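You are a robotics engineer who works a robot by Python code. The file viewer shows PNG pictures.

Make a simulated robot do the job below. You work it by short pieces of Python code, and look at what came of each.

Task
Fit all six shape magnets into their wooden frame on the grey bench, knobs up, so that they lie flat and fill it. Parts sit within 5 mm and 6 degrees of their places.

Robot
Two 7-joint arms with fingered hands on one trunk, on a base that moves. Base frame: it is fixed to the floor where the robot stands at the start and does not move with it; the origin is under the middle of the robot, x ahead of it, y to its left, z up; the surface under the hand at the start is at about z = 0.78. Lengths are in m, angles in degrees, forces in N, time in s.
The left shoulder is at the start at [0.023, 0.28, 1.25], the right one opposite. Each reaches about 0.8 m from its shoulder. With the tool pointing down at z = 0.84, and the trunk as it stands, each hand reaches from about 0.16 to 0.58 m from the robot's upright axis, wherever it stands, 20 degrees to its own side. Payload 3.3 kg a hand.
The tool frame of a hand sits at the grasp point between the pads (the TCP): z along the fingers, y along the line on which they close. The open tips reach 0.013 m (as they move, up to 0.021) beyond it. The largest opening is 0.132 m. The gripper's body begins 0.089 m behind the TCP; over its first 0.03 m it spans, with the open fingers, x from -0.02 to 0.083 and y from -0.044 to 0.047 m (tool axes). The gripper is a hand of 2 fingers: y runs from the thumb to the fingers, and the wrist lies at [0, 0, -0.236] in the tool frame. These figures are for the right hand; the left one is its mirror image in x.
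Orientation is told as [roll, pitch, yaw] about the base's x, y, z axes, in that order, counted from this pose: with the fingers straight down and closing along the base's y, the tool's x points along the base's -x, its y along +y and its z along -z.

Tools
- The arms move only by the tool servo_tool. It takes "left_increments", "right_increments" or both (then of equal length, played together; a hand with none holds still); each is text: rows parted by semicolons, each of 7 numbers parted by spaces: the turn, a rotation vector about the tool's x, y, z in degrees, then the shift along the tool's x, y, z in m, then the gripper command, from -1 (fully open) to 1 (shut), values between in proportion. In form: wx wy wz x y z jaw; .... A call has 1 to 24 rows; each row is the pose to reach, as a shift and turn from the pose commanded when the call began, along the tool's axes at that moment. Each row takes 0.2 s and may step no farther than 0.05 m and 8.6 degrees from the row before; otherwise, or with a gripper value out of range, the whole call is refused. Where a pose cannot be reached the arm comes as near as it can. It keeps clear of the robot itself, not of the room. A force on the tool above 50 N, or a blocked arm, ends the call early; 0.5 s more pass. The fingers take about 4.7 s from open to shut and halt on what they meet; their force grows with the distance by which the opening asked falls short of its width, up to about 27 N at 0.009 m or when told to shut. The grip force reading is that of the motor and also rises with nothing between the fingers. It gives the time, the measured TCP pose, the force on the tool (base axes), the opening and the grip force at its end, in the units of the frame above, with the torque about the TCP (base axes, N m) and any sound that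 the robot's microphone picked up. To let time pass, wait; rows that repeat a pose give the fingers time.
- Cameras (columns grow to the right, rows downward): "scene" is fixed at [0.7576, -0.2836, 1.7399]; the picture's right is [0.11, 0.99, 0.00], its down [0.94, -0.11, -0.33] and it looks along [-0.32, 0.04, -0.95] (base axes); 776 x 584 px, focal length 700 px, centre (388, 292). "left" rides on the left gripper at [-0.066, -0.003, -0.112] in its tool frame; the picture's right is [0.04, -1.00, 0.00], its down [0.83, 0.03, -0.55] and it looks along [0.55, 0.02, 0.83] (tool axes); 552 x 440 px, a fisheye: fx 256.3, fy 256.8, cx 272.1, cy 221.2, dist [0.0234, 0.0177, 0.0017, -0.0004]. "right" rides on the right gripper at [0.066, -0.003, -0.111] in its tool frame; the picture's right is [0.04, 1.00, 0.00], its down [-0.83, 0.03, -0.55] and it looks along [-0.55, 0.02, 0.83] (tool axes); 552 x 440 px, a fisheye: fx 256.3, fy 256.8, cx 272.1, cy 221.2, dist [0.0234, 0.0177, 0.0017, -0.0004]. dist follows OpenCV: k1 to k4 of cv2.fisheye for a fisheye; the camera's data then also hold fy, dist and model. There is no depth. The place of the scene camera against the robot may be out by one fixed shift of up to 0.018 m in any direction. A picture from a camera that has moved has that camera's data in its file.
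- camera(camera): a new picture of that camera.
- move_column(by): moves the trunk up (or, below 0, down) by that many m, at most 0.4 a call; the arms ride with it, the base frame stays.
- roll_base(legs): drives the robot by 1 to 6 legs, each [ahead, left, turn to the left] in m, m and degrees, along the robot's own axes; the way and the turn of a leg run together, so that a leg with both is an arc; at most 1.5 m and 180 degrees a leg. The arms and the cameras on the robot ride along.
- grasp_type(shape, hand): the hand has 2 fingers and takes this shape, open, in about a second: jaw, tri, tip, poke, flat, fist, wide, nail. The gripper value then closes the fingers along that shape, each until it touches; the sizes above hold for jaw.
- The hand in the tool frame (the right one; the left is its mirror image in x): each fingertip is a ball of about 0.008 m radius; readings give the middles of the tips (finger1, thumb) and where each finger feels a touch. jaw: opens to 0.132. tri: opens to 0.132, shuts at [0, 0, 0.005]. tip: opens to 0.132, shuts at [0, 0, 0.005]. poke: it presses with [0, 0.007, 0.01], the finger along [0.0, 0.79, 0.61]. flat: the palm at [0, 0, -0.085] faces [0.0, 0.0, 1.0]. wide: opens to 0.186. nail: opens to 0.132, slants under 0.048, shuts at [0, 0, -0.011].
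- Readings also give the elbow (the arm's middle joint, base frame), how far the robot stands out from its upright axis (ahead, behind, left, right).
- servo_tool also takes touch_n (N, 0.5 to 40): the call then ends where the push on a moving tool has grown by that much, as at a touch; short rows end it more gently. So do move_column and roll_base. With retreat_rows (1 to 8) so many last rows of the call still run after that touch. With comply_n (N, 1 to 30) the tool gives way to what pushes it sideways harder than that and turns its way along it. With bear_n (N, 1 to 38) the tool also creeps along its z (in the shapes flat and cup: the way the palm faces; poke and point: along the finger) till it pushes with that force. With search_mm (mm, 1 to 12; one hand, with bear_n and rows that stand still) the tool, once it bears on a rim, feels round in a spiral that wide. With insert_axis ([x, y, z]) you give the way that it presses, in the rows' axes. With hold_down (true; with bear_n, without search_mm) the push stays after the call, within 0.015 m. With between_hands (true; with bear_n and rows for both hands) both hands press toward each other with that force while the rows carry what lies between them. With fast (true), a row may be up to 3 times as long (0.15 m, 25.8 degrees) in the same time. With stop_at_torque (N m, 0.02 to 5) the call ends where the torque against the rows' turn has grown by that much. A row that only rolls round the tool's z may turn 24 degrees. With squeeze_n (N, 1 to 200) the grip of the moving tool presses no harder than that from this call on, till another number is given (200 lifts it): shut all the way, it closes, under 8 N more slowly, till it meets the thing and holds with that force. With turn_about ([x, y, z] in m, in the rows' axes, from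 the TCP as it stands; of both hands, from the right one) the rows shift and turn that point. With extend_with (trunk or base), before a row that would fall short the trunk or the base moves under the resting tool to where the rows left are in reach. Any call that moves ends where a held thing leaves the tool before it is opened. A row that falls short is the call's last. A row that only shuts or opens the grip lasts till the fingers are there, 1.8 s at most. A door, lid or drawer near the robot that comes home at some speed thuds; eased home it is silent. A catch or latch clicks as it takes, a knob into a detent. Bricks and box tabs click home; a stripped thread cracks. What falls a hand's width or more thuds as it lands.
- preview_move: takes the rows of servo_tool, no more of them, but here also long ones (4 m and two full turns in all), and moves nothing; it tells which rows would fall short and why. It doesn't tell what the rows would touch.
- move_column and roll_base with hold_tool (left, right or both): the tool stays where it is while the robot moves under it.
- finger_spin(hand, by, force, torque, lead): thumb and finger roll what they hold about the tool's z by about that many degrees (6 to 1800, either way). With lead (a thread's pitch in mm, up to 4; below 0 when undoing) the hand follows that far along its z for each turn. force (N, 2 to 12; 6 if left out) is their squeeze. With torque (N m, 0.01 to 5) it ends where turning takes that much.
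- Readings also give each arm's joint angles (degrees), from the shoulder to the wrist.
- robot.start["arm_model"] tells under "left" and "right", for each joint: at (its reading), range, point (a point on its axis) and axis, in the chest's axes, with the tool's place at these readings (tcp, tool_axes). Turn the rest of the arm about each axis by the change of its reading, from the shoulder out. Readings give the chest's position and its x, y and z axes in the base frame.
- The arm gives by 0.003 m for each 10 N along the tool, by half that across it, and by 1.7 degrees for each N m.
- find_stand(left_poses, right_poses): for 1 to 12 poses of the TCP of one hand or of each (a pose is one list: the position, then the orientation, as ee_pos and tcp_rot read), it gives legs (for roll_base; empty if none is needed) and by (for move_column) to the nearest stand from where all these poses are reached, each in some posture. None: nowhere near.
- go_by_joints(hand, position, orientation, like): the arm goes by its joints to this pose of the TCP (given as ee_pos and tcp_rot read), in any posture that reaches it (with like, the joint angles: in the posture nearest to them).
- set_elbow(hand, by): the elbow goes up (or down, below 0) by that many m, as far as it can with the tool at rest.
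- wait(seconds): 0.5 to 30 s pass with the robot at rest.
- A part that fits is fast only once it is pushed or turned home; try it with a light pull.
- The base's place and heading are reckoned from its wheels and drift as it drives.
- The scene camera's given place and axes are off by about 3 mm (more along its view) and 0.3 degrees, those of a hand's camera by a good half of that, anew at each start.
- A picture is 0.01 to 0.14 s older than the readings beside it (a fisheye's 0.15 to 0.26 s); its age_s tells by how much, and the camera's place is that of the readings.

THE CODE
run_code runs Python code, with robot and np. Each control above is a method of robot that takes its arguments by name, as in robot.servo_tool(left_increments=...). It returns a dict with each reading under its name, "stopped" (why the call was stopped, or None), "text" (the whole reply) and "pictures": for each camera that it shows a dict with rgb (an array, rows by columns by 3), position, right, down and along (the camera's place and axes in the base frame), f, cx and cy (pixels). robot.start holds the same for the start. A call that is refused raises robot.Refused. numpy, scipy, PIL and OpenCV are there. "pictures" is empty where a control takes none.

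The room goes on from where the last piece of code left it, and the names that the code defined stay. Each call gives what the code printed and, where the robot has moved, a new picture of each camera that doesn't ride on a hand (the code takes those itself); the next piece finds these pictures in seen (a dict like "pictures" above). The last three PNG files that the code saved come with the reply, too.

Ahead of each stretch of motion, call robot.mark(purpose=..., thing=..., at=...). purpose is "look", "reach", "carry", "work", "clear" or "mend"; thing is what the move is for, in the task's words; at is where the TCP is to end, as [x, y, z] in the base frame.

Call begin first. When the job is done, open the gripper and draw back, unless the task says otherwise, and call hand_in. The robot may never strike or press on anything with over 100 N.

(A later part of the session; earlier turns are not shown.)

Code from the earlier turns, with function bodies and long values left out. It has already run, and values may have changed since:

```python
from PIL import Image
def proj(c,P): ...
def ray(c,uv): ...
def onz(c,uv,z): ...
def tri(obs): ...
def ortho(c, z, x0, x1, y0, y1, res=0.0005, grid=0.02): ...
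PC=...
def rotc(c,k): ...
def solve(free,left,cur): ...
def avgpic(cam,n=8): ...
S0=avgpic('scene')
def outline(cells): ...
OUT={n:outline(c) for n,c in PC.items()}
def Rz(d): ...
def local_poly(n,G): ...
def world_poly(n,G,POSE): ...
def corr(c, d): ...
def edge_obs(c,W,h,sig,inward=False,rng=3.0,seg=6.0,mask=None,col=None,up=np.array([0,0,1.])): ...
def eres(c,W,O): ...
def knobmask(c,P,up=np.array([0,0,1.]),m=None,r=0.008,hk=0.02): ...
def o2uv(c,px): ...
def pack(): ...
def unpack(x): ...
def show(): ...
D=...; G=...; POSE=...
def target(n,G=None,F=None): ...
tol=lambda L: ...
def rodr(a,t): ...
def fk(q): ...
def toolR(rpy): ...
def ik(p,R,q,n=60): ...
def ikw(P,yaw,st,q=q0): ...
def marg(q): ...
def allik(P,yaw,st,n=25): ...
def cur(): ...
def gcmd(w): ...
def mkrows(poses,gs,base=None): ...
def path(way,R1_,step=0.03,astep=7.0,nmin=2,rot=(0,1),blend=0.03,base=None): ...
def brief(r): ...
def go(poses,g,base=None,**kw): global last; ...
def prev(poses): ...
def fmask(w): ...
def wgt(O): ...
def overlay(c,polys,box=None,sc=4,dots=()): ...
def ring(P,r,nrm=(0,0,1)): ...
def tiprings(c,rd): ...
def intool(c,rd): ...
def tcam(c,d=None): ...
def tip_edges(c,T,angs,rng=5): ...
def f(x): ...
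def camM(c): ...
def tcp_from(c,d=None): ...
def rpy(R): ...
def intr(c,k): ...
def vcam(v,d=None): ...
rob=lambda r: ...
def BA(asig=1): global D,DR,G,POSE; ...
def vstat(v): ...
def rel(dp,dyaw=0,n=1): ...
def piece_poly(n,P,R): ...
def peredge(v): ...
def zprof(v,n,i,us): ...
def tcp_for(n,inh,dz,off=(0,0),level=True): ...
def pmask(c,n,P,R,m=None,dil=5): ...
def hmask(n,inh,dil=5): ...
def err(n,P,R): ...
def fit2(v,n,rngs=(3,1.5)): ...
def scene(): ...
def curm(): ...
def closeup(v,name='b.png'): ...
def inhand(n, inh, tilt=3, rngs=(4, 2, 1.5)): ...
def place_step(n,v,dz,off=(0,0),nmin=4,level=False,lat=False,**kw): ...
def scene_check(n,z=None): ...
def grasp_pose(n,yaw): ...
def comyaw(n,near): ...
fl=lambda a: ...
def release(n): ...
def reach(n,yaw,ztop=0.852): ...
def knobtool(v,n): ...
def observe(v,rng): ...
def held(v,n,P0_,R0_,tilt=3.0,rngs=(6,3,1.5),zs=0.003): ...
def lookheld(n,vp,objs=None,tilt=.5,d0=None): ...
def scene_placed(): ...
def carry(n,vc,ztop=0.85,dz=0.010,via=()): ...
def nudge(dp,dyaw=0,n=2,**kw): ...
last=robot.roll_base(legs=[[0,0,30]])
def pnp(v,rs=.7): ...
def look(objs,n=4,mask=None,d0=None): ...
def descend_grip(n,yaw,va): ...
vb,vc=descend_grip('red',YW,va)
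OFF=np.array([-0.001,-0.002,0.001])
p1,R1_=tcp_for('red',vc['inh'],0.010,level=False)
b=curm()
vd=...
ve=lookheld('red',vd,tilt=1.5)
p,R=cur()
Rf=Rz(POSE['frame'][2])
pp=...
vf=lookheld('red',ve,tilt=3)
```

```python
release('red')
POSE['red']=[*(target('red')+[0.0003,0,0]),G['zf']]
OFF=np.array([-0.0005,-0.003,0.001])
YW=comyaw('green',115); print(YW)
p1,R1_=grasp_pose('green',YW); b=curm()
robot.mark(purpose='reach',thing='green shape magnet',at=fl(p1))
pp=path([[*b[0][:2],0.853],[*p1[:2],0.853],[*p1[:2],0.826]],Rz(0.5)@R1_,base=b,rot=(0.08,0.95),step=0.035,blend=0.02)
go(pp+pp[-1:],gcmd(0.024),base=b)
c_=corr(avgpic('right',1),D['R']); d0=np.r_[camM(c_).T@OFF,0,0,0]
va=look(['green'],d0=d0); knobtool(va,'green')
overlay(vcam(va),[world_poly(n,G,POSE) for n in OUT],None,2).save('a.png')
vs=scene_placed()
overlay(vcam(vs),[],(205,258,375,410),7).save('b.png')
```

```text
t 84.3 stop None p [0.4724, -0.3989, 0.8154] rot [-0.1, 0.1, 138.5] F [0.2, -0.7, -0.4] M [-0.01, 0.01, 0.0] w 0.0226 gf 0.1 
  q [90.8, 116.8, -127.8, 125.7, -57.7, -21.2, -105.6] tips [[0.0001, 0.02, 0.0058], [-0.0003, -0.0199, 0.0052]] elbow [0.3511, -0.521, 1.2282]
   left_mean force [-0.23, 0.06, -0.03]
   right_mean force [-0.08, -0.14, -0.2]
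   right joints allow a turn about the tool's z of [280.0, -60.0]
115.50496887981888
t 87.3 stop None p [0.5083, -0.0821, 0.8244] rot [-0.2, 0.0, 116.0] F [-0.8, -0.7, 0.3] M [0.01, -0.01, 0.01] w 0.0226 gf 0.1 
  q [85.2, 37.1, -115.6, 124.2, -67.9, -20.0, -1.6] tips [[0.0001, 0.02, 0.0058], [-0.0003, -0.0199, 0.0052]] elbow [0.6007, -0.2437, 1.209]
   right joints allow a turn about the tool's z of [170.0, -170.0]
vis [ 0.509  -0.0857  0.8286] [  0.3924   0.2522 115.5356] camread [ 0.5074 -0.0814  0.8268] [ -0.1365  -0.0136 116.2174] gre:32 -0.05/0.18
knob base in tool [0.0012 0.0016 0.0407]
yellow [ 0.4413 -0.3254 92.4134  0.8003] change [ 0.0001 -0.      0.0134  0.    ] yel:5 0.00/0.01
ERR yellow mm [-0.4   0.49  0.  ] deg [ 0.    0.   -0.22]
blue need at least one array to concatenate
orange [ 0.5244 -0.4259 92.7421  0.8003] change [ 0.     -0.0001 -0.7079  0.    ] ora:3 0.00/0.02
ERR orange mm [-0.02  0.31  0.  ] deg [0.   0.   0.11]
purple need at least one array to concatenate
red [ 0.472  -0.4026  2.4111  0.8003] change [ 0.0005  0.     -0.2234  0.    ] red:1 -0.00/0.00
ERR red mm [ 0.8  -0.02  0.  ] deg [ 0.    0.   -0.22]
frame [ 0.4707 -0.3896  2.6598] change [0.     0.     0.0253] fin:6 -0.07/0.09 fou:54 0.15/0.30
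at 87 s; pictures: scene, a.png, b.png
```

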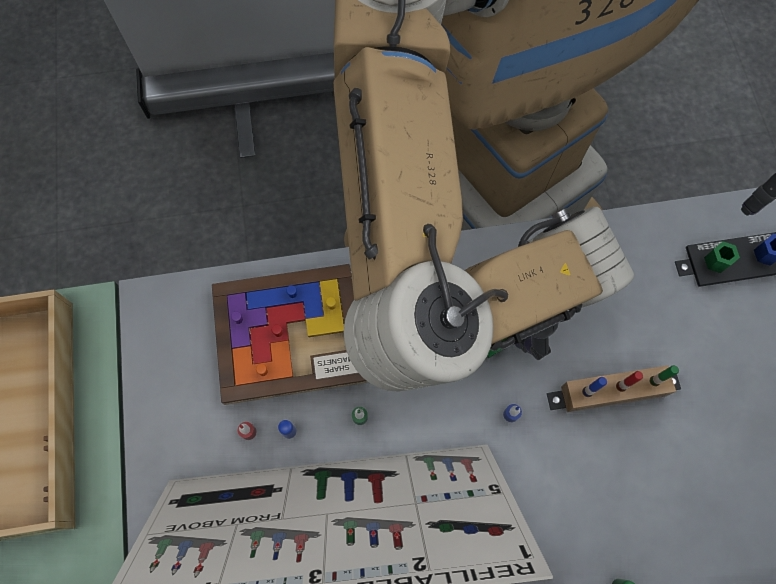

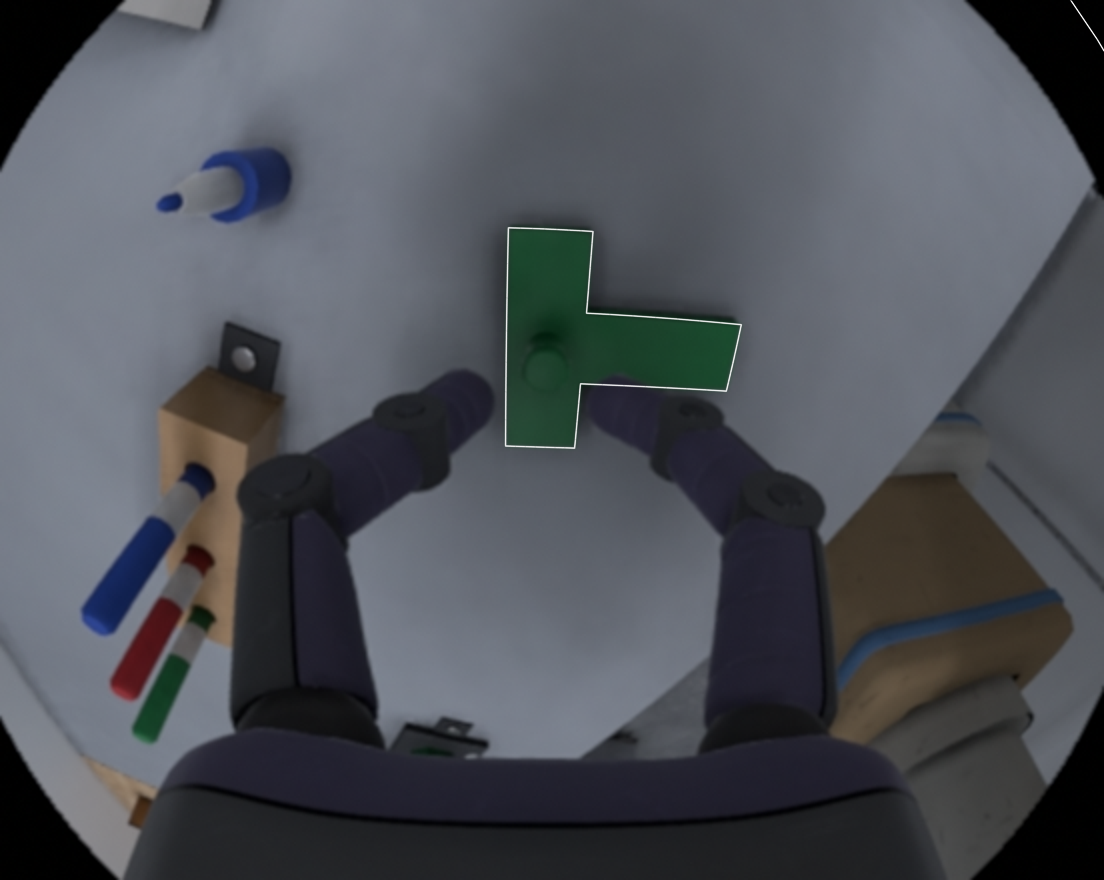

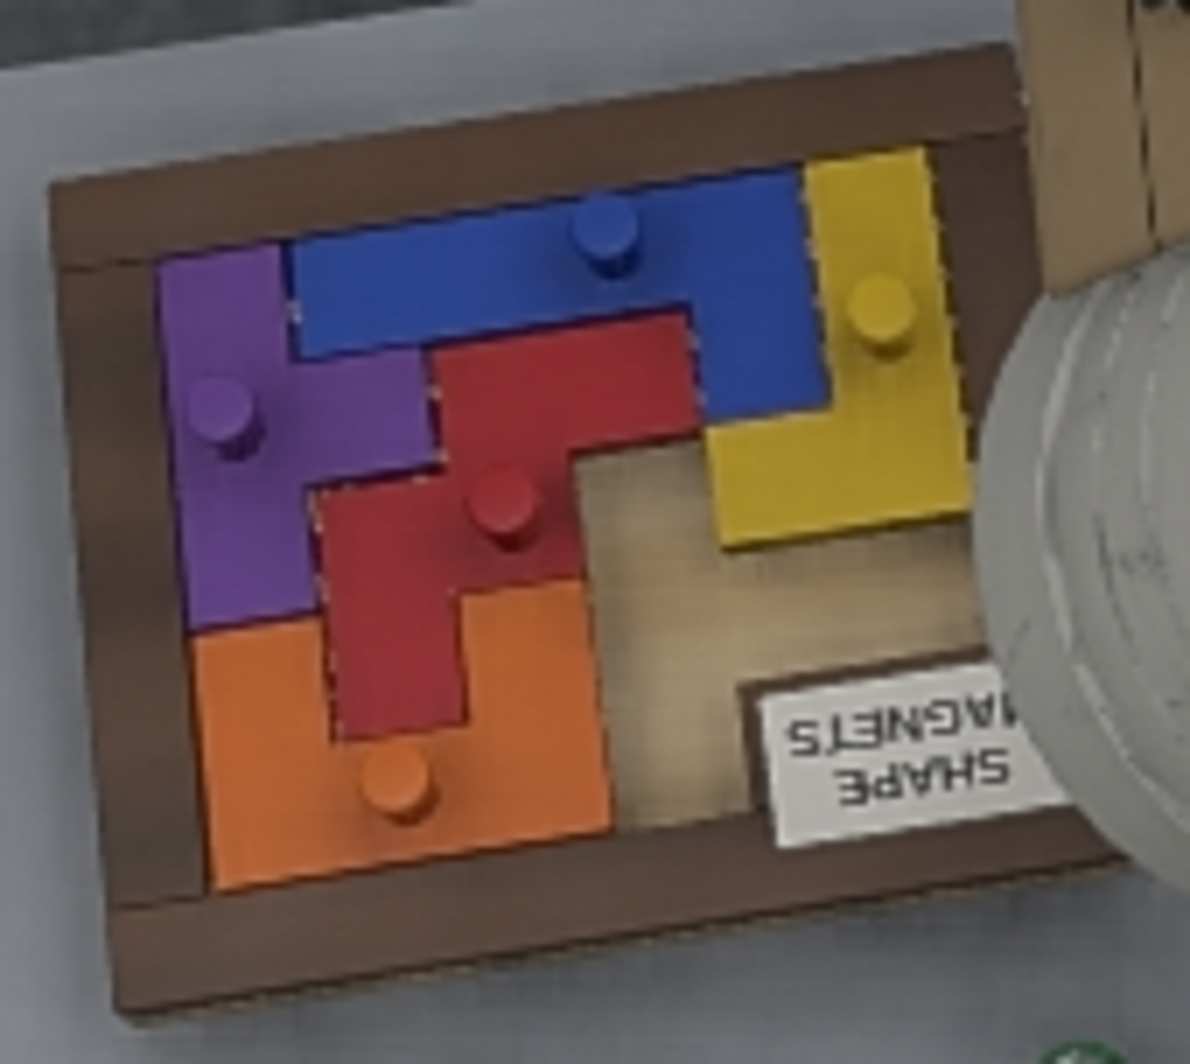

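```python
POSE['red']=[0.4719,-0.4026,2.5,G['zf']]; POSE['orange']=[0.5245,-0.4259,92.8,G['zf']]
ZG=0.0172
vb,vc=descend_grip('green',YW,va)
```

```text
t 88.4 stop None p [0.5067, -0.0858, 0.8035] rot [-0.4, -0.3, 116.1] F [-1.2, -0.6, 2.7] M [-0.07, 0.09, 0.0] w 0.0229 gf 0.0 
  q [81.5, 37.5, -116.4, 121.0, -64.9, -22.9, -5.7] tips [[-0.0003, 0.02, 0.0052], [-0.0003, -0.0199, 0.0052]] elbow [0.5981, -0.2466, 1.1947]
   right_touch [[0.0019, 0.0182, 0.0153], None]
   right joints allow a turn about the tool's z of [180.0, -170.0]
vis [ 0.5075 -0.0861  0.8049] [  0.1867  -0.1451 115.4649] camread [ 0.508  -0.0853  0.803 ] [ -0.2325  -0.403  116.242 ] gre:36 0.00/0.47
green n 49 -0.02/0.49 in tool [0.0016 0.0002 0.0169] [ -0.1404  -0.2028 -89.9219]
t 89.8 stop None p [0.5076, -0.084, 0.8028] rot [-0.4, -0.3, 116.1] F [0.1, -0.1, 0.6] M [-0.01, 0.0, -0.01] w 0.0096 gf 4.1 
  q [81.4, 37.4, -116.5, 120.9, -64.8, -23.0, -5.8] tips [[0.0, 0.0099, 0.0047], [0.0001, -0.0146, 0.0052]] elbow [0.5982, -0.2443, 1.1921]
   left_mean force [0.12, 0.04, -0.16]
   right_mean force [-0.24, -0.35, 1.72]
   right_touch [[0.0004, 0.0041, 0.0046], [-0.0006, -0.0095, 0.0028]]
   right joints allow a turn about the tool's z of [180.0, -170.0]
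green n 49 -0.06/0.38 in tool [ 0.0012 -0.0021  0.0141] [ -0.1416  -0.0501 -89.7884]
at 90 s; pictures: scene, b.png
```

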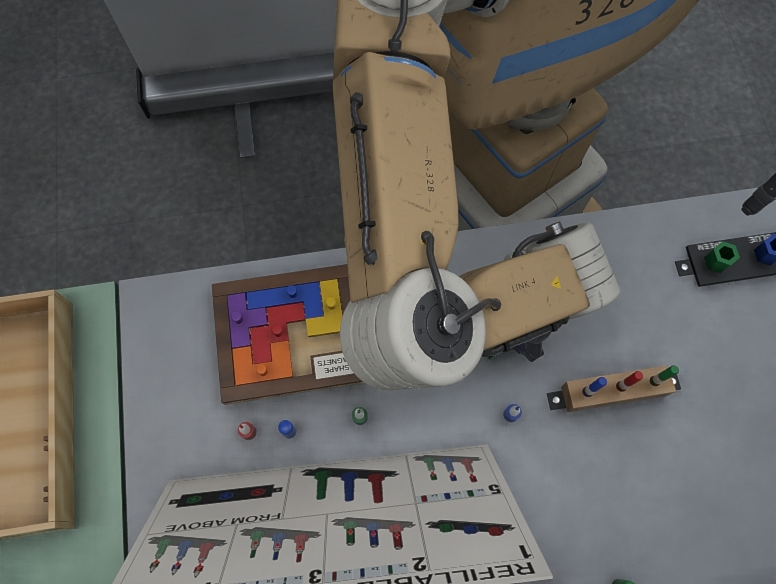

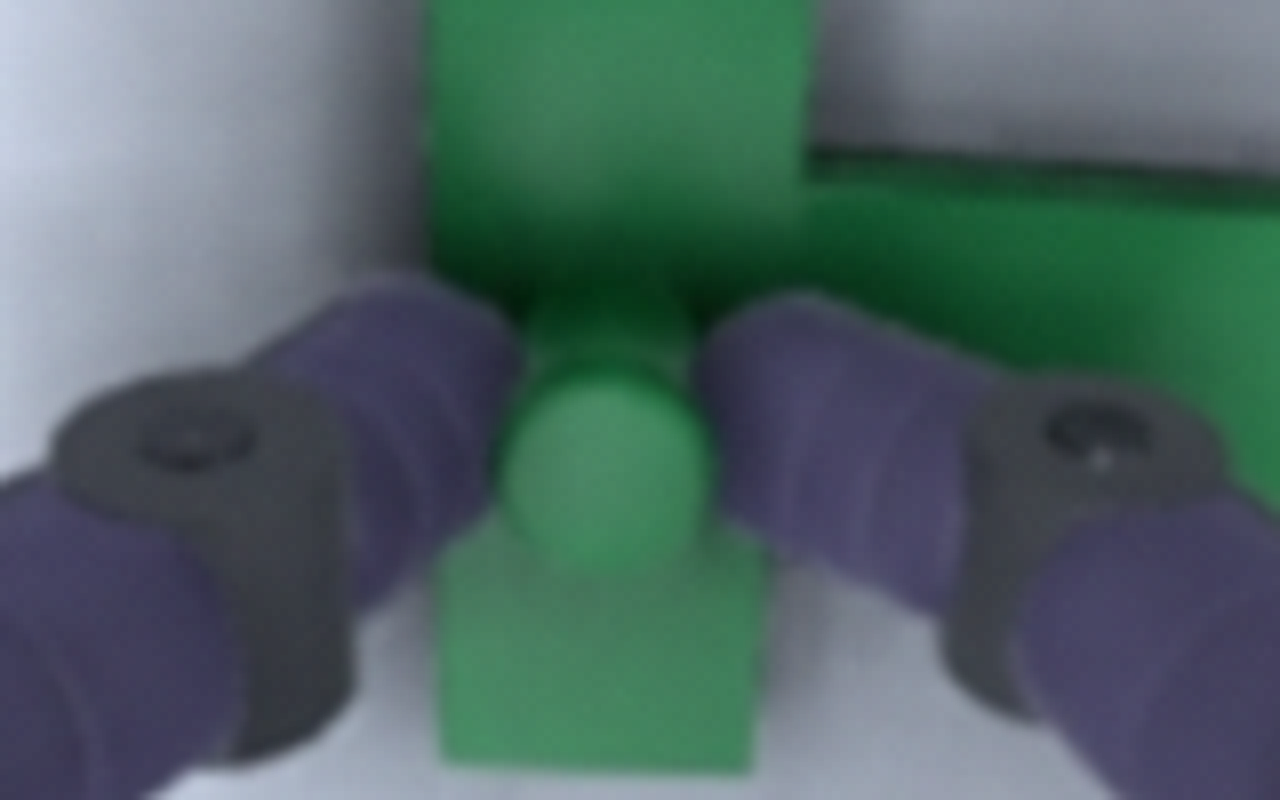

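```python
OFF=np.array([-0.0015,-0.002,0.001])
p1,R1_=tcp_for('green',vc['inh'],0.012,off=(0.0004,0.00015),level=False); b=curm()
robot.mark(purpose='carry',thing='green shape magnet',at=fl(p1-[0,0,0.012]))
pp=path([[*b[0][:2],0.853],[*p1[:2],0.853],p1],Rz(0.6)@R1_,base=b,rot=(0.1,0.88),step=0.024,astep=8,blend=0.018); print(len(pp))
go(pp+pp[-1:]*min(2,24-len(pp)),1,base=b)
if last['stopped'] is None:
    c_=corr(avgpic('right',1),D['R']); d0=np.r_[camM(c_).T@OFF,camM(c_).T@[0,0,-.6]]
    vd=lookheld('green',vc,tilt=3,d0=d0); scene_check('green',vd['held'][0][2])
```

```text
21
t 94.9 stop None p [0.4981, -0.3721, 0.8248] rot [0.1, -0.1, 3.1] F [0.4, -0.3, -0.2] M [0.03, -0.04, -0.02] w 0.0092 gf 3.8 
  q [88.6, 108.5, -123.8, 127.1, -59.3, -20.3, 39.9] tips [[0.0, 0.0099, 0.0047], [0.0002, -0.0155, 0.0041]] elbow [0.3924, -0.5109, 1.2347]
   left_mean force [-0.37, 0.18, 0.25]
   right_mean force [-0.19, -0.16, -1.13]
   right_touch [[-0.0005, 0.0038, 0.0037], [-0.0003, -0.0082, 0.004]]
   right joints allow a turn about the tool's z of [130.0, -210.0]
vis [ 0.4963 -0.3753  0.8253] [ 0.2458 -0.0896  2.574 ] camread [ 0.4975 -0.3711  0.8236] [ 0.0048 -0.1787  3.0676] red:1 0.96/0.00 fou:64 -0.00/0.07
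by earlier grip: ERR green mm [-0.86 -1.94 10.87] deg [0.19 0.06 0.15]
green n 42 0.03/0.28 in tool [ 0.0006 -0.0022  0.0142] [ -0.3715  -2.1535 -89.6899]
ERR green mm [-0.36 -2.06 10.71] deg [-1.92  0.19  0.24]
scene 18 ERR green mm [ 0.15 -0.83 10.71] deg [ 0.    0.   -0.39]
at 95 s; pictures: scene, a.png
```

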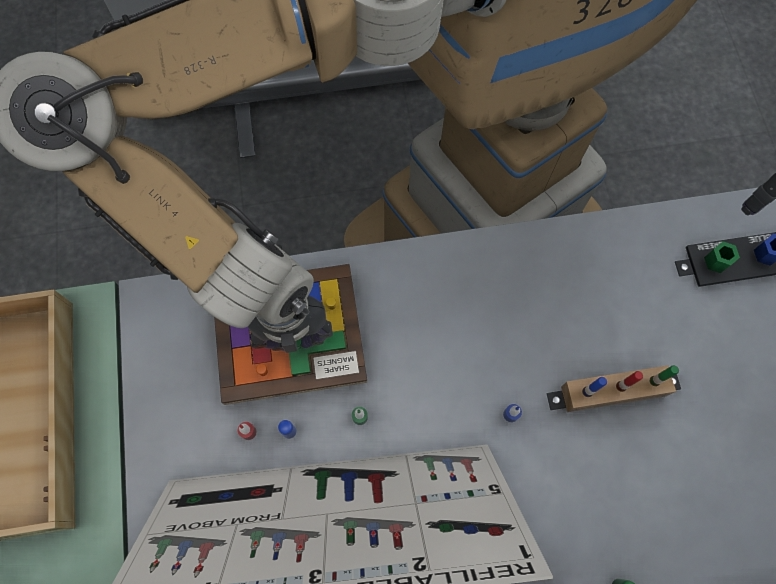

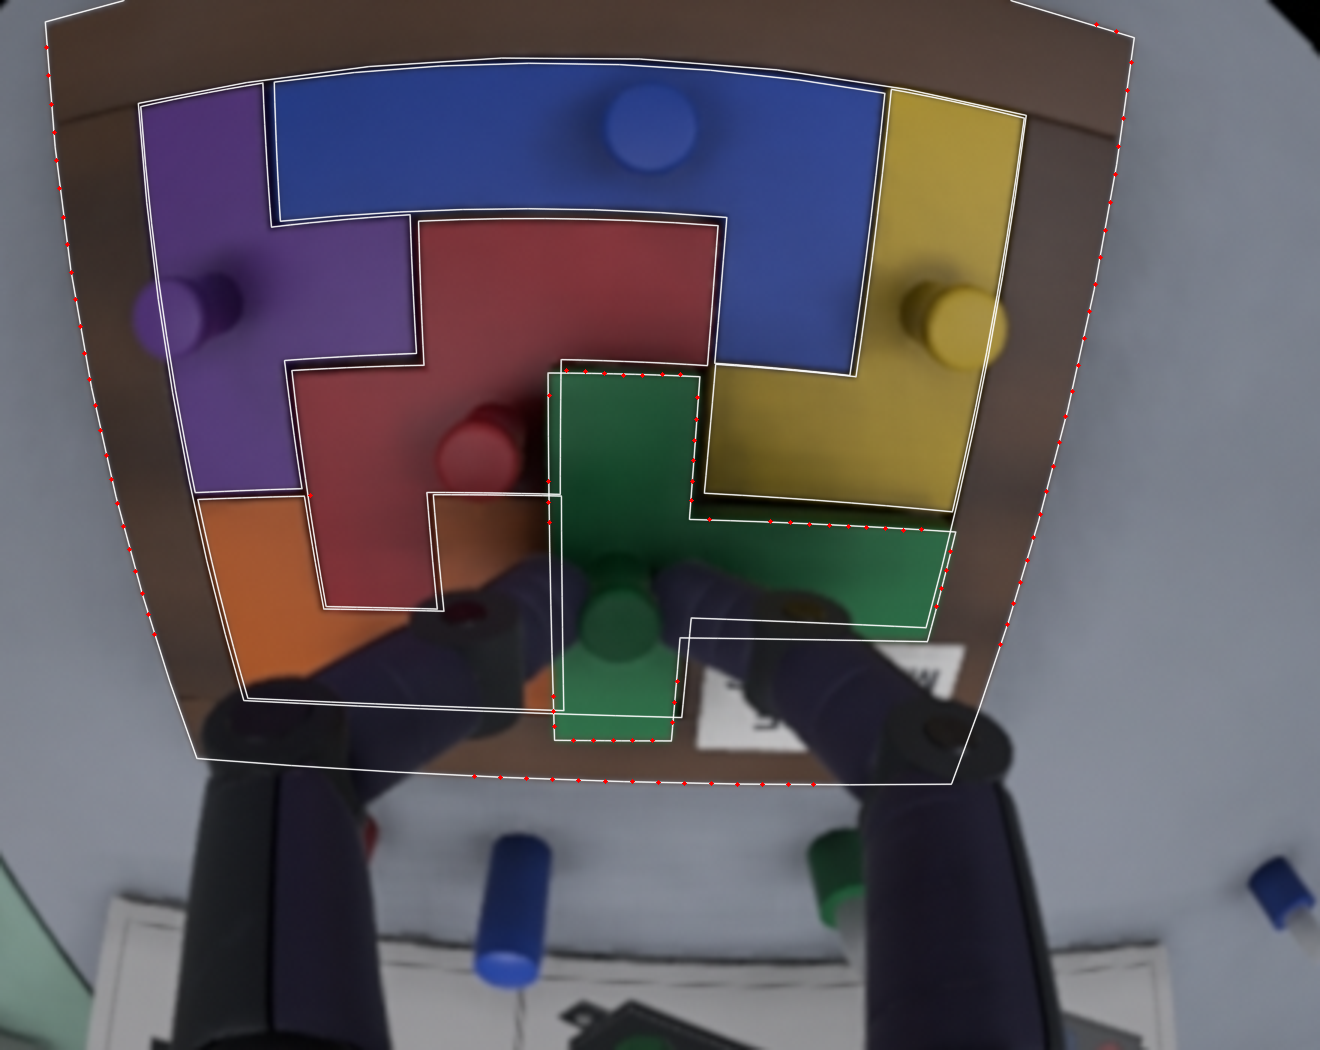

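```python
nudge([0.0006,0.0018,-0.0018],-0.1)
ve=lookheld('green',vd,tilt=2); scene_check('green',ve['held'][0][2]-0.0005)
overlay(vcam(scene()),[],(265,310,365,390),12).save('b.png')
```

```text
t 95.6 stop None p [0.4995, -0.3703, 0.8226] rot [0.1, -0.2, 3.1] F [-0.3, 0.2, -0.3] M [-0.01, -0.02, 0.05] w 0.0092 gf 3.9 
  q [88.5, 108.0, -124.3, 126.9, -58.8, -20.5, 40.1] tips [[0.0, 0.0099, 0.0047], [0.0002, -0.0155, 0.0041]] elbow [0.3945, -0.512, 1.2306]
   right_touch [[-0.0006, 0.0048, 0.0046], [-0.0005, -0.0079, 0.0038]]
   right joints allow a turn about the tool's z of [130.0, -210.0]
vis [ 0.4973 -0.3739  0.8237] [ 0.2822 -0.0916  2.554 ] camread [ 0.4992 -0.3693  0.8226] [ 0.0817 -0.1474  3.1244] blu:1 0.31/0.00 red:1 0.95/0.00 fou:64 -0.00/0.08
by earlier grip: ERR green mm [ 0.69 -0.69  9.08] deg [-1.88  0.19  0.22]
green n 48 0.07/0.29 in tool [ 0.0005 -0.0023  0.0144] [ -0.3974  -2.0493 -89.6314]
ERR green mm [ 0.86 -0.73  8.88] deg [-1.78  0.22  0.28]
scene 8 ERR green mm [1.37 0.01 8.38] deg [0.   0.   0.44]
at 96 s; pictures: scene, a.png, b.png
```

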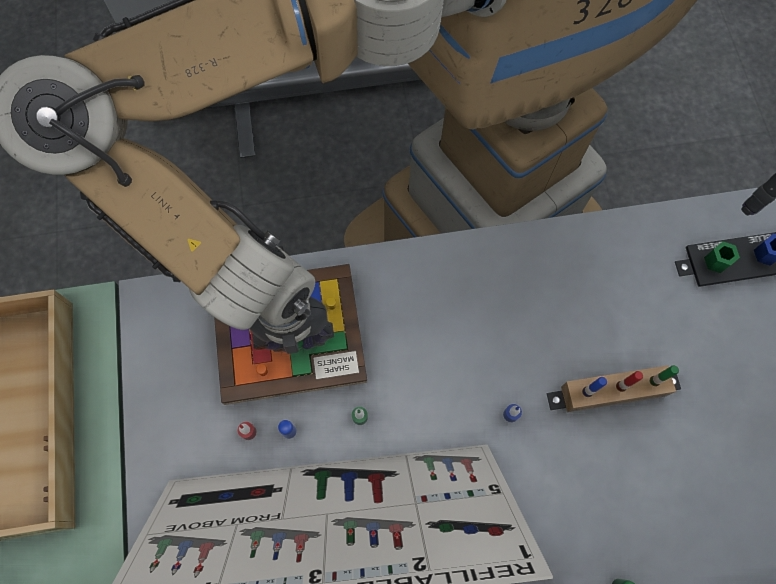

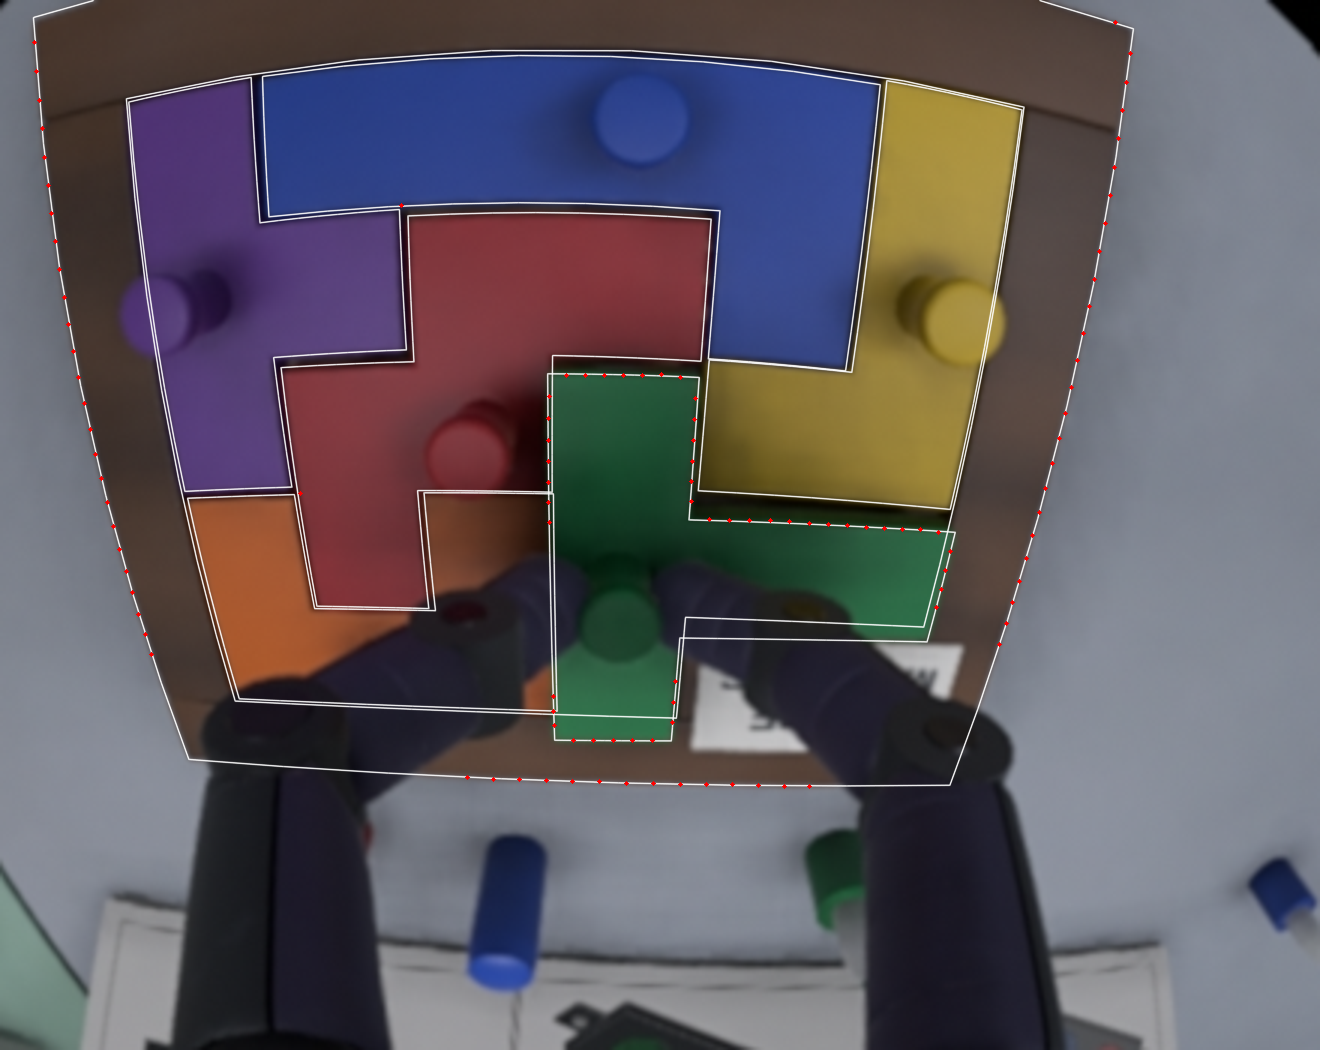

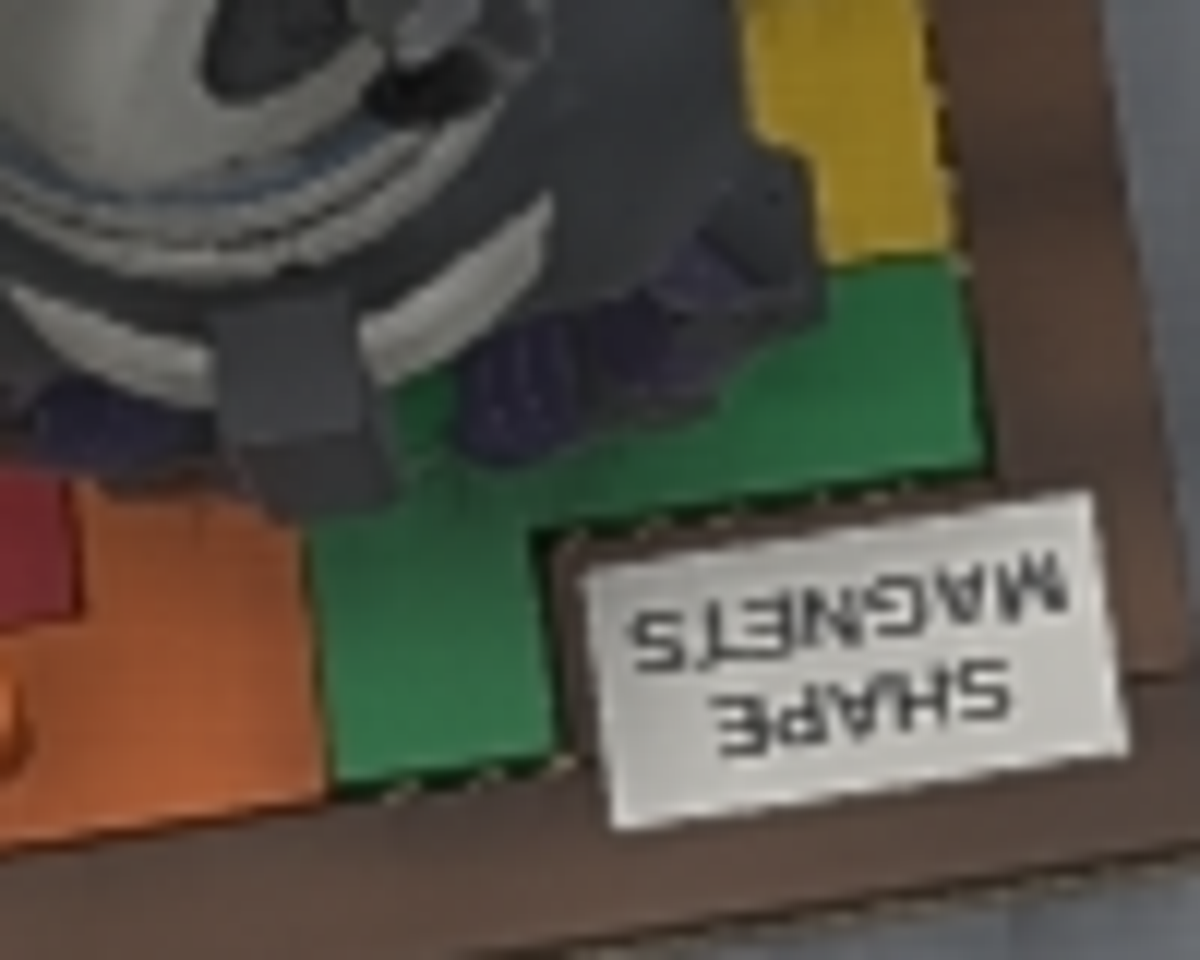

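```python
p,R=cur()
pp=[(p+Rf@np.array([-.0007,.0005,z]),Rz(-0.25)@R) for z in (-.0003,-.002,-.005,-.0078,-.0078)]
go(pp,1,touch_n=4)
vf=lookheld('green',ve,tilt=3)
overlay(vcam(scene()),[],(265,310,365,390),12).save('b.png')
overlay(vcam(vf),[],(180,80,420,280),5).save('c.png')
```

```text
t 96.8 stop None p [0.4972, -0.3696, 0.8151] rot [0.1, 0.0, 2.6] F [0.5, -0.3, 0.3] M [-0.01, -0.01, 0.01] w 0.0099 gf 4.3 
  q [88.2, 106.7, -126.5, 126.0, -56.2, -21.2, 40.2] tips [[0.0, 0.0099, 0.0047], [0.0003, -0.0147, 0.0047]] elbow [0.3992, -0.511, 1.2334]
   right_touch [[0.0003, 0.0043, 0.0038], [-0.0002, -0.0091, 0.0029]]
   right joints allow a turn about the tool's z of [130.0, -210.0]
vis [ 0.4963 -0.3726  0.8174] [ 0.3191 -0.0182  2.0341] camread [ 0.4986 -0.3693  0.8147] [ 0.0045 -0.0204  2.654 ] blu:1 0.57/0.00 red:1 0.95/0.00 fou:67 0.01/0.12
by earlier grip: ERR green mm [-0.08  0.68  2.63] deg [-1.75  0.3  -0.24]
green n 45 0.03/0.20 in tool [ 0.0007 -0.0023  0.0144] [  0.2366  -1.9218 -90.1503]
ERR green mm [-0.34  0.69  2.67] deg [-1.59 -0.33 -0.74]
at 97 s; pictures: scene, a.png, b.png, c.png
```

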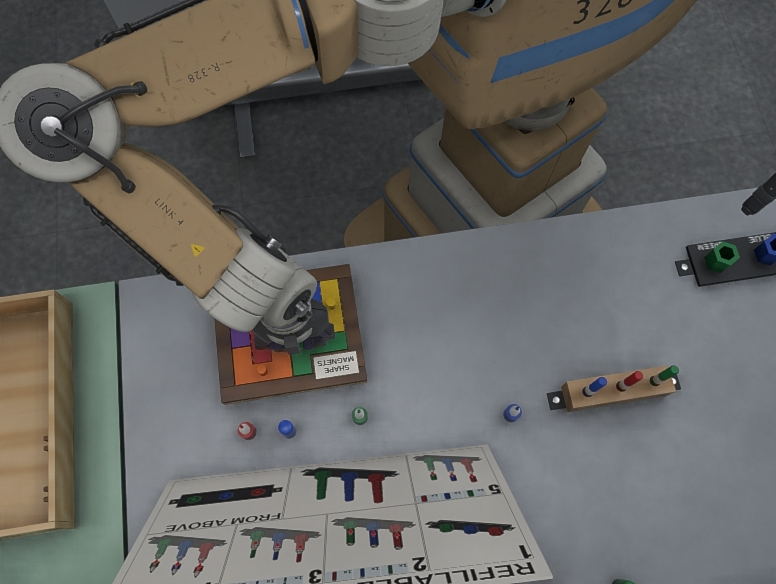

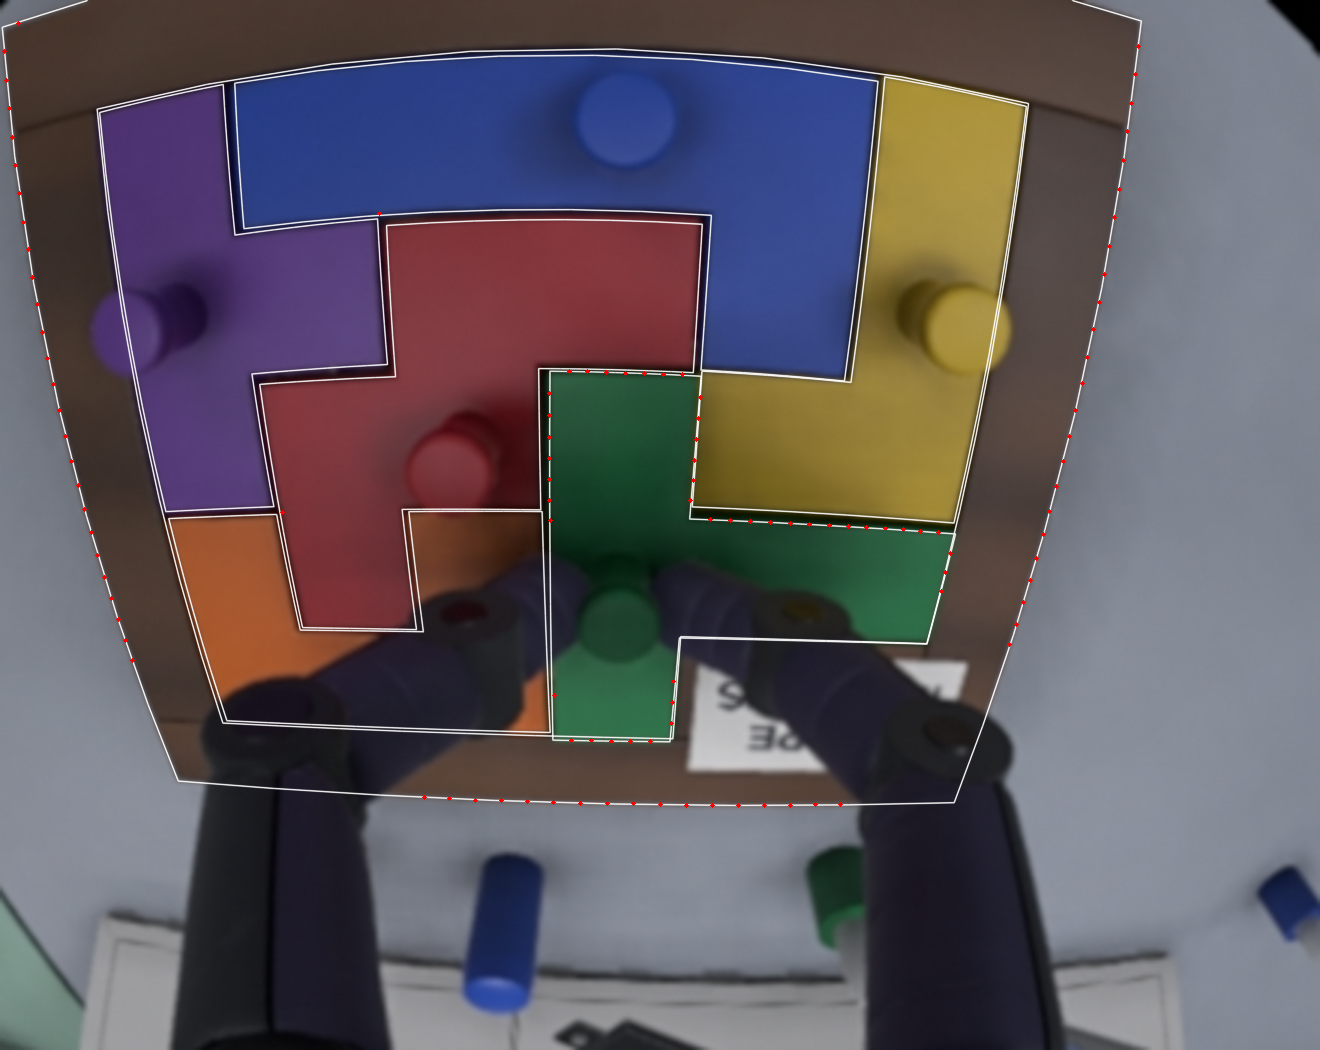

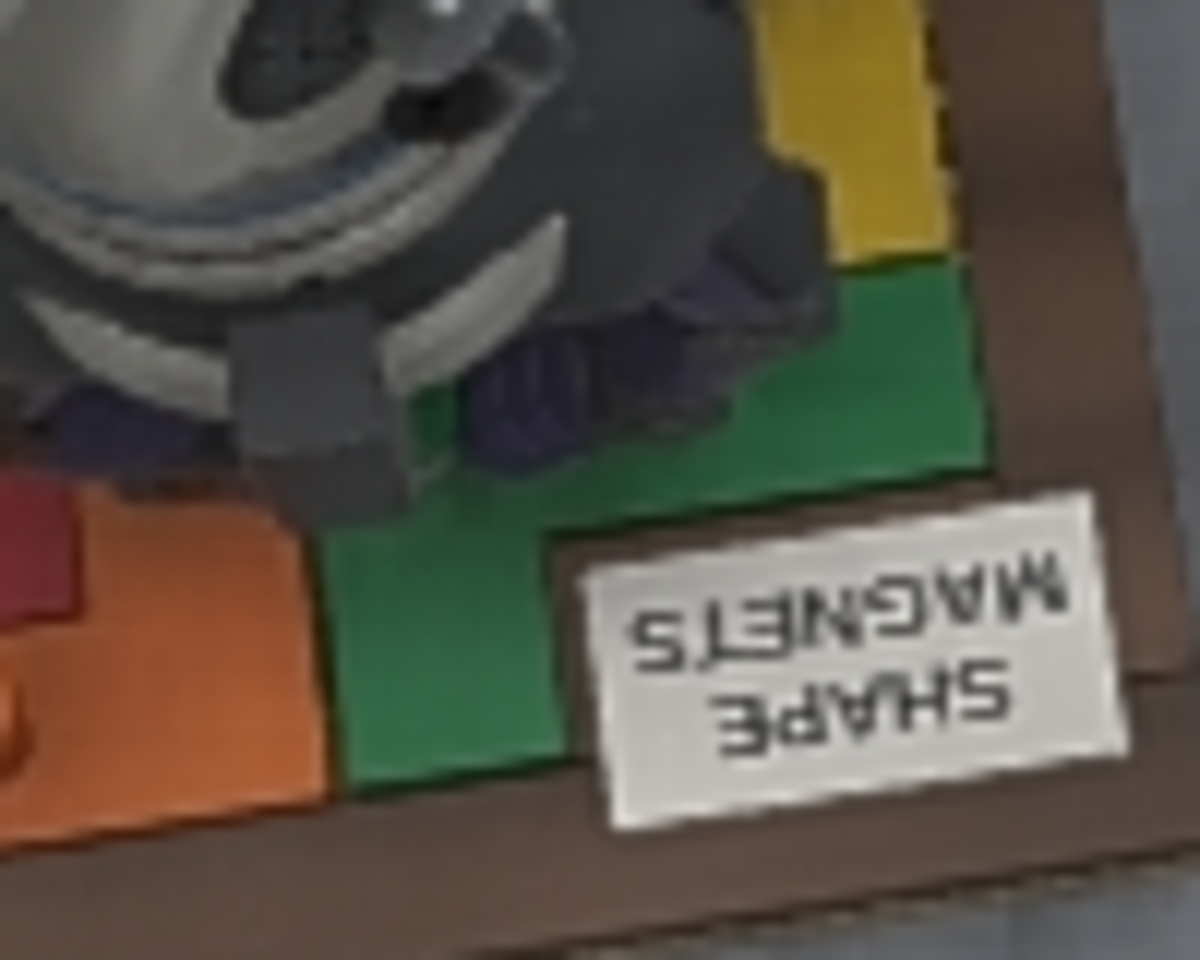

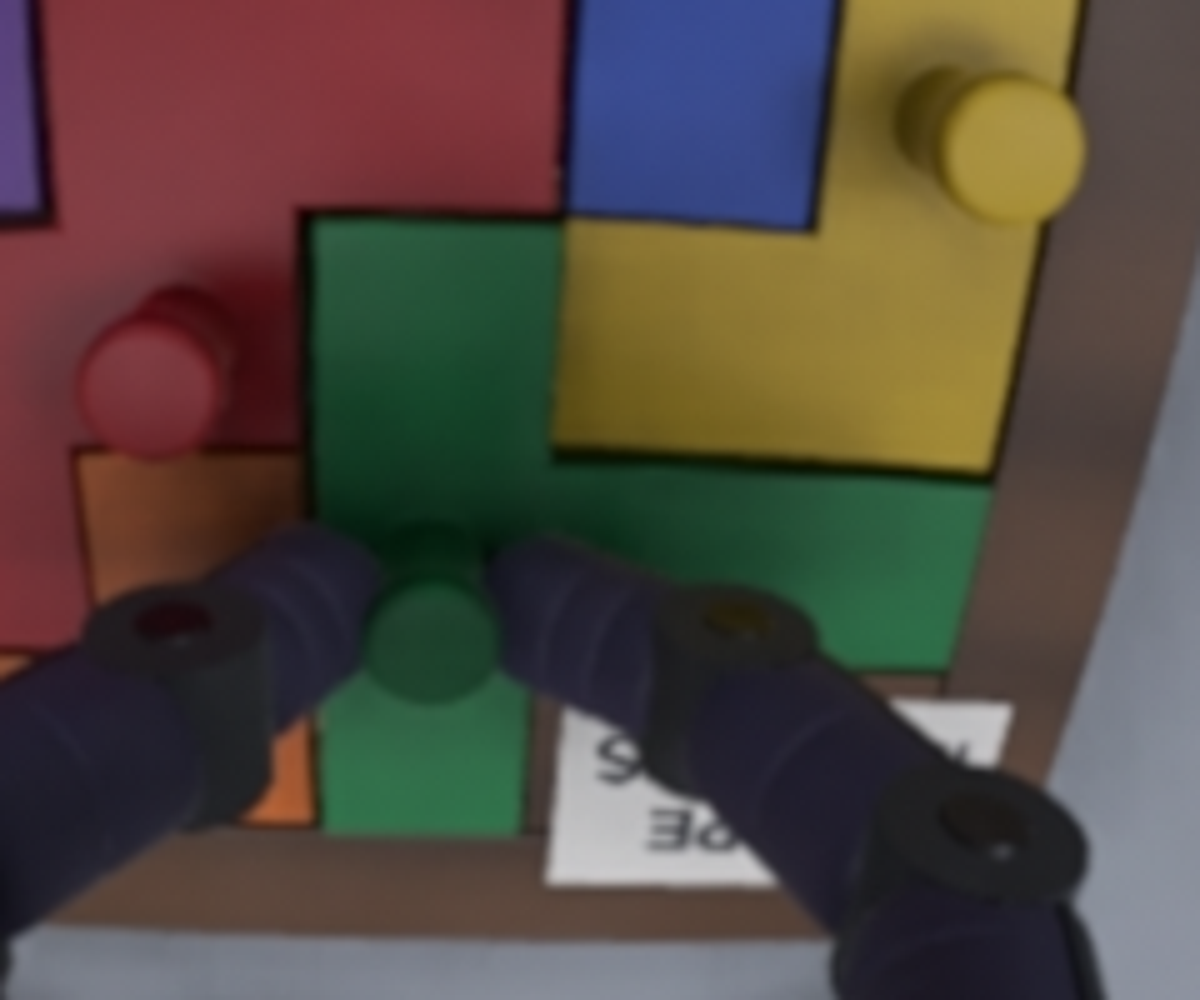

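```python
nudge([0.0002,-0.0002,-0.0015],0.15,n=1,touch_n=4)
vg=lookheld('green',vf,tilt=3)
overlay(vcam(vg),[],(50,0,450,300),3).save('a.png')
prev([(np.array(p),toolR([0,0,3])) for p in ([.498,-.37,.87],[.45,-.47,.95])])
```

```text
t 97.4 stop None p [0.4973, -0.3698, 0.8148] rot [0.1, -0.1, 2.6] F [-0.4, 0.3, 1.1] M [-0.04, -0.02, -0.01] w 0.01 gf 3.9 
  q [88.1, 106.7, -126.6, 125.8, -56.0, -21.1, 40.0] tips [[0.0, 0.0099, 0.0047], [-0.0007, -0.0156, 0.0041]] elbow [0.3992, -0.511, 1.2334]
   right_touch [[0.0005, 0.0052, 0.0056], [-0.0008, -0.0109, 0.0076]]
   right joints allow a turn about the tool's z of [130.0, -210.0]
vis [ 0.4964 -0.3727  0.8151] [ 0.3733 -0.0373  2.0784] camread [ 0.4987 -0.3695  0.8143] [ 0.0331 -0.0388  2.6722] red:1 0.86/0.00 fou:66 -0.00/0.07
by earlier grip: ERR green mm [-0.21  0.6   0.38] deg [-1.53 -0.34 -0.7 ]
green n 46 0.06/0.35 in tool [ 0.0005 -0.0022  0.0144] [ -1.1091  -1.0509 -90.0136]
ERR green mm [0.01 0.71 0.4 ] deg [-0.73  1.04 -0.58]
2 every row is in reach
right fingertips at the last pose, as now bent (base frame): [[0.45, -0.46, 0.943], [0.452, -0.485, 0.944]]
at 97 s; pictures: scene, a.png
```

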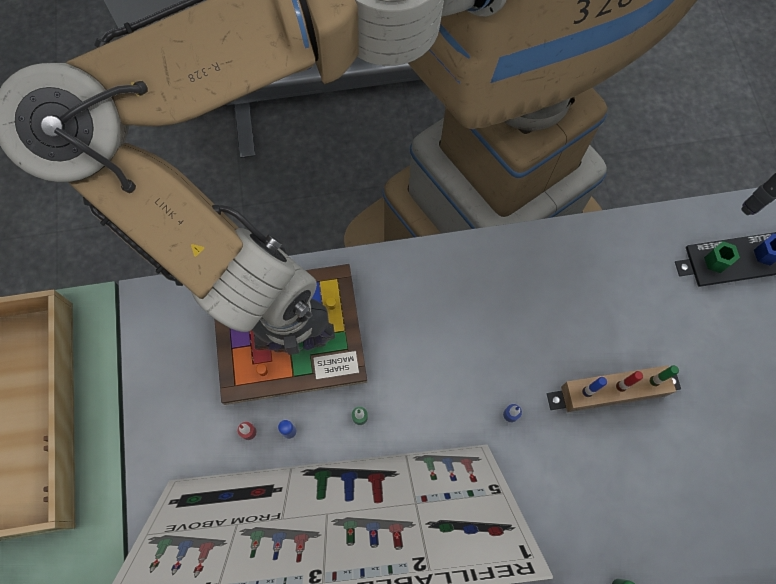

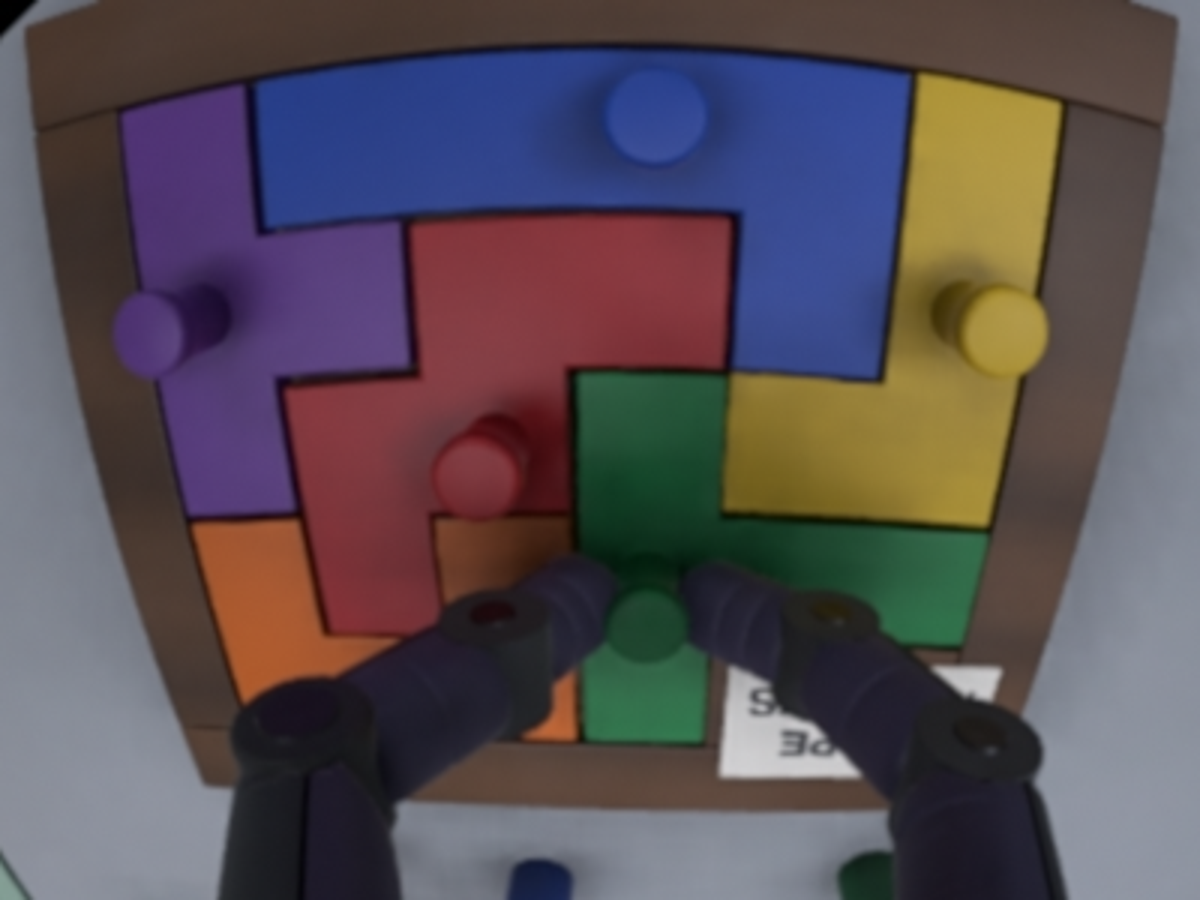

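```python
robot.mark(purpose='clear',thing='green shape magnet',at=[0.44,-0.48,0.95])
go(rel([0,0,0]),gcmd(0.026))
b=cur(); pp=path([[*b[0][:2],0.875],[0.44,-0.48,0.95]],b[1],step=0.022,blend=0.025)
go(pp+pp[-1:],[gcmd(0.026) if p[2]<0.84 else -1 for p,_ in pp]+[-1])
POSE['green']=[*vg['held'][0][:2],target('green')[2]-0.5,G['zf']]
vs=scene(); vz=look(['fout'],d0=vg['d'])
Image.fromarray(np.hstack([np.array(overlay(vcam(vs),[],(205,258,375,410),5)),np.array(Image.fromarray(ortho(vcam(vz),G['zf'],0.375,0.565,-0.50,-0.28,res=0.00025,grid=0)[:760]))])).save('a.png')
ideal=[piece_poly(n,np.r_[target(n)[:2],G['zf']],Rz(target(n)[2])) for n in PC]
overlay(vcam(vs),ideal+[ring([*target(n)[:2],G['zf']+.016],.007) for n in PC],(205,258,375,410),7).save('b.png')
df=np.abs(vs['c']['f32']-S0['f32']).max(2); Image.fromarray(np.clip(df*4,0,255).astype(np.uint8)).save('c.png')
fit2(vs,'frame',(1.5,))
```

```text
t 98.7 stop None p [0.4976, -0.3699, 0.8146] rot [0.1, -0.1, 2.6] F [0.2, 0.3, 3.8] M [-0.07, 0.01, -0.02] w 0.0354 gf 0.0 
  q [88.1, 106.6, -126.6, 125.6, -55.8, -21.1, 39.8] tips [[0.0003, 0.0236, 0.005], [0.0002, -0.0263, 0.0032]] elbow [0.3981, -0.5079, 1.2328]
   left_mean force [0.05, 0.06, -0.05]
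   right_mean force [0.02, 0.37, 2.94]
   right_touch [[0.0014, 0.0233, 0.0132], [-0.0003, -0.0284, 0.0137]]
   right joints allow a turn about the tool's z of [130.0, -210.0]
t 101.6 stop None p [0.4417, -0.4796, 0.9483] rot [0.1, -0.1, 2.6] F [-0.5, 0.3, 0.5] M [0.02, -0.02, 0.01] w 0.1315 gf 0.1 
  q [67.9, 140.2, -88.5, 129.5, -68.4, 5.0, 18.2] tips [[-0.0004, 0.0738, 0.0046], [0.0, -0.0752, 0.0045]] elbow [0.2537, -0.5068, 1.3287]
   right joints allow a turn about the tool's z of [150.0, -190.0]
vis [ 0.4411 -0.4785  0.9466] [ 0.2128 -0.1555  1.9378] camread [ 0.4425 -0.4783  0.9487] [ 0.1611 -0.0837  2.6234] fou:49 -0.03/0.23
frame [ 0.4707 -0.3895  2.6642] change [0.     0.0001 0.0297] fou:57 0.03/0.15
at 102 s; pictures: scene, a.png, b.png, c.png
```

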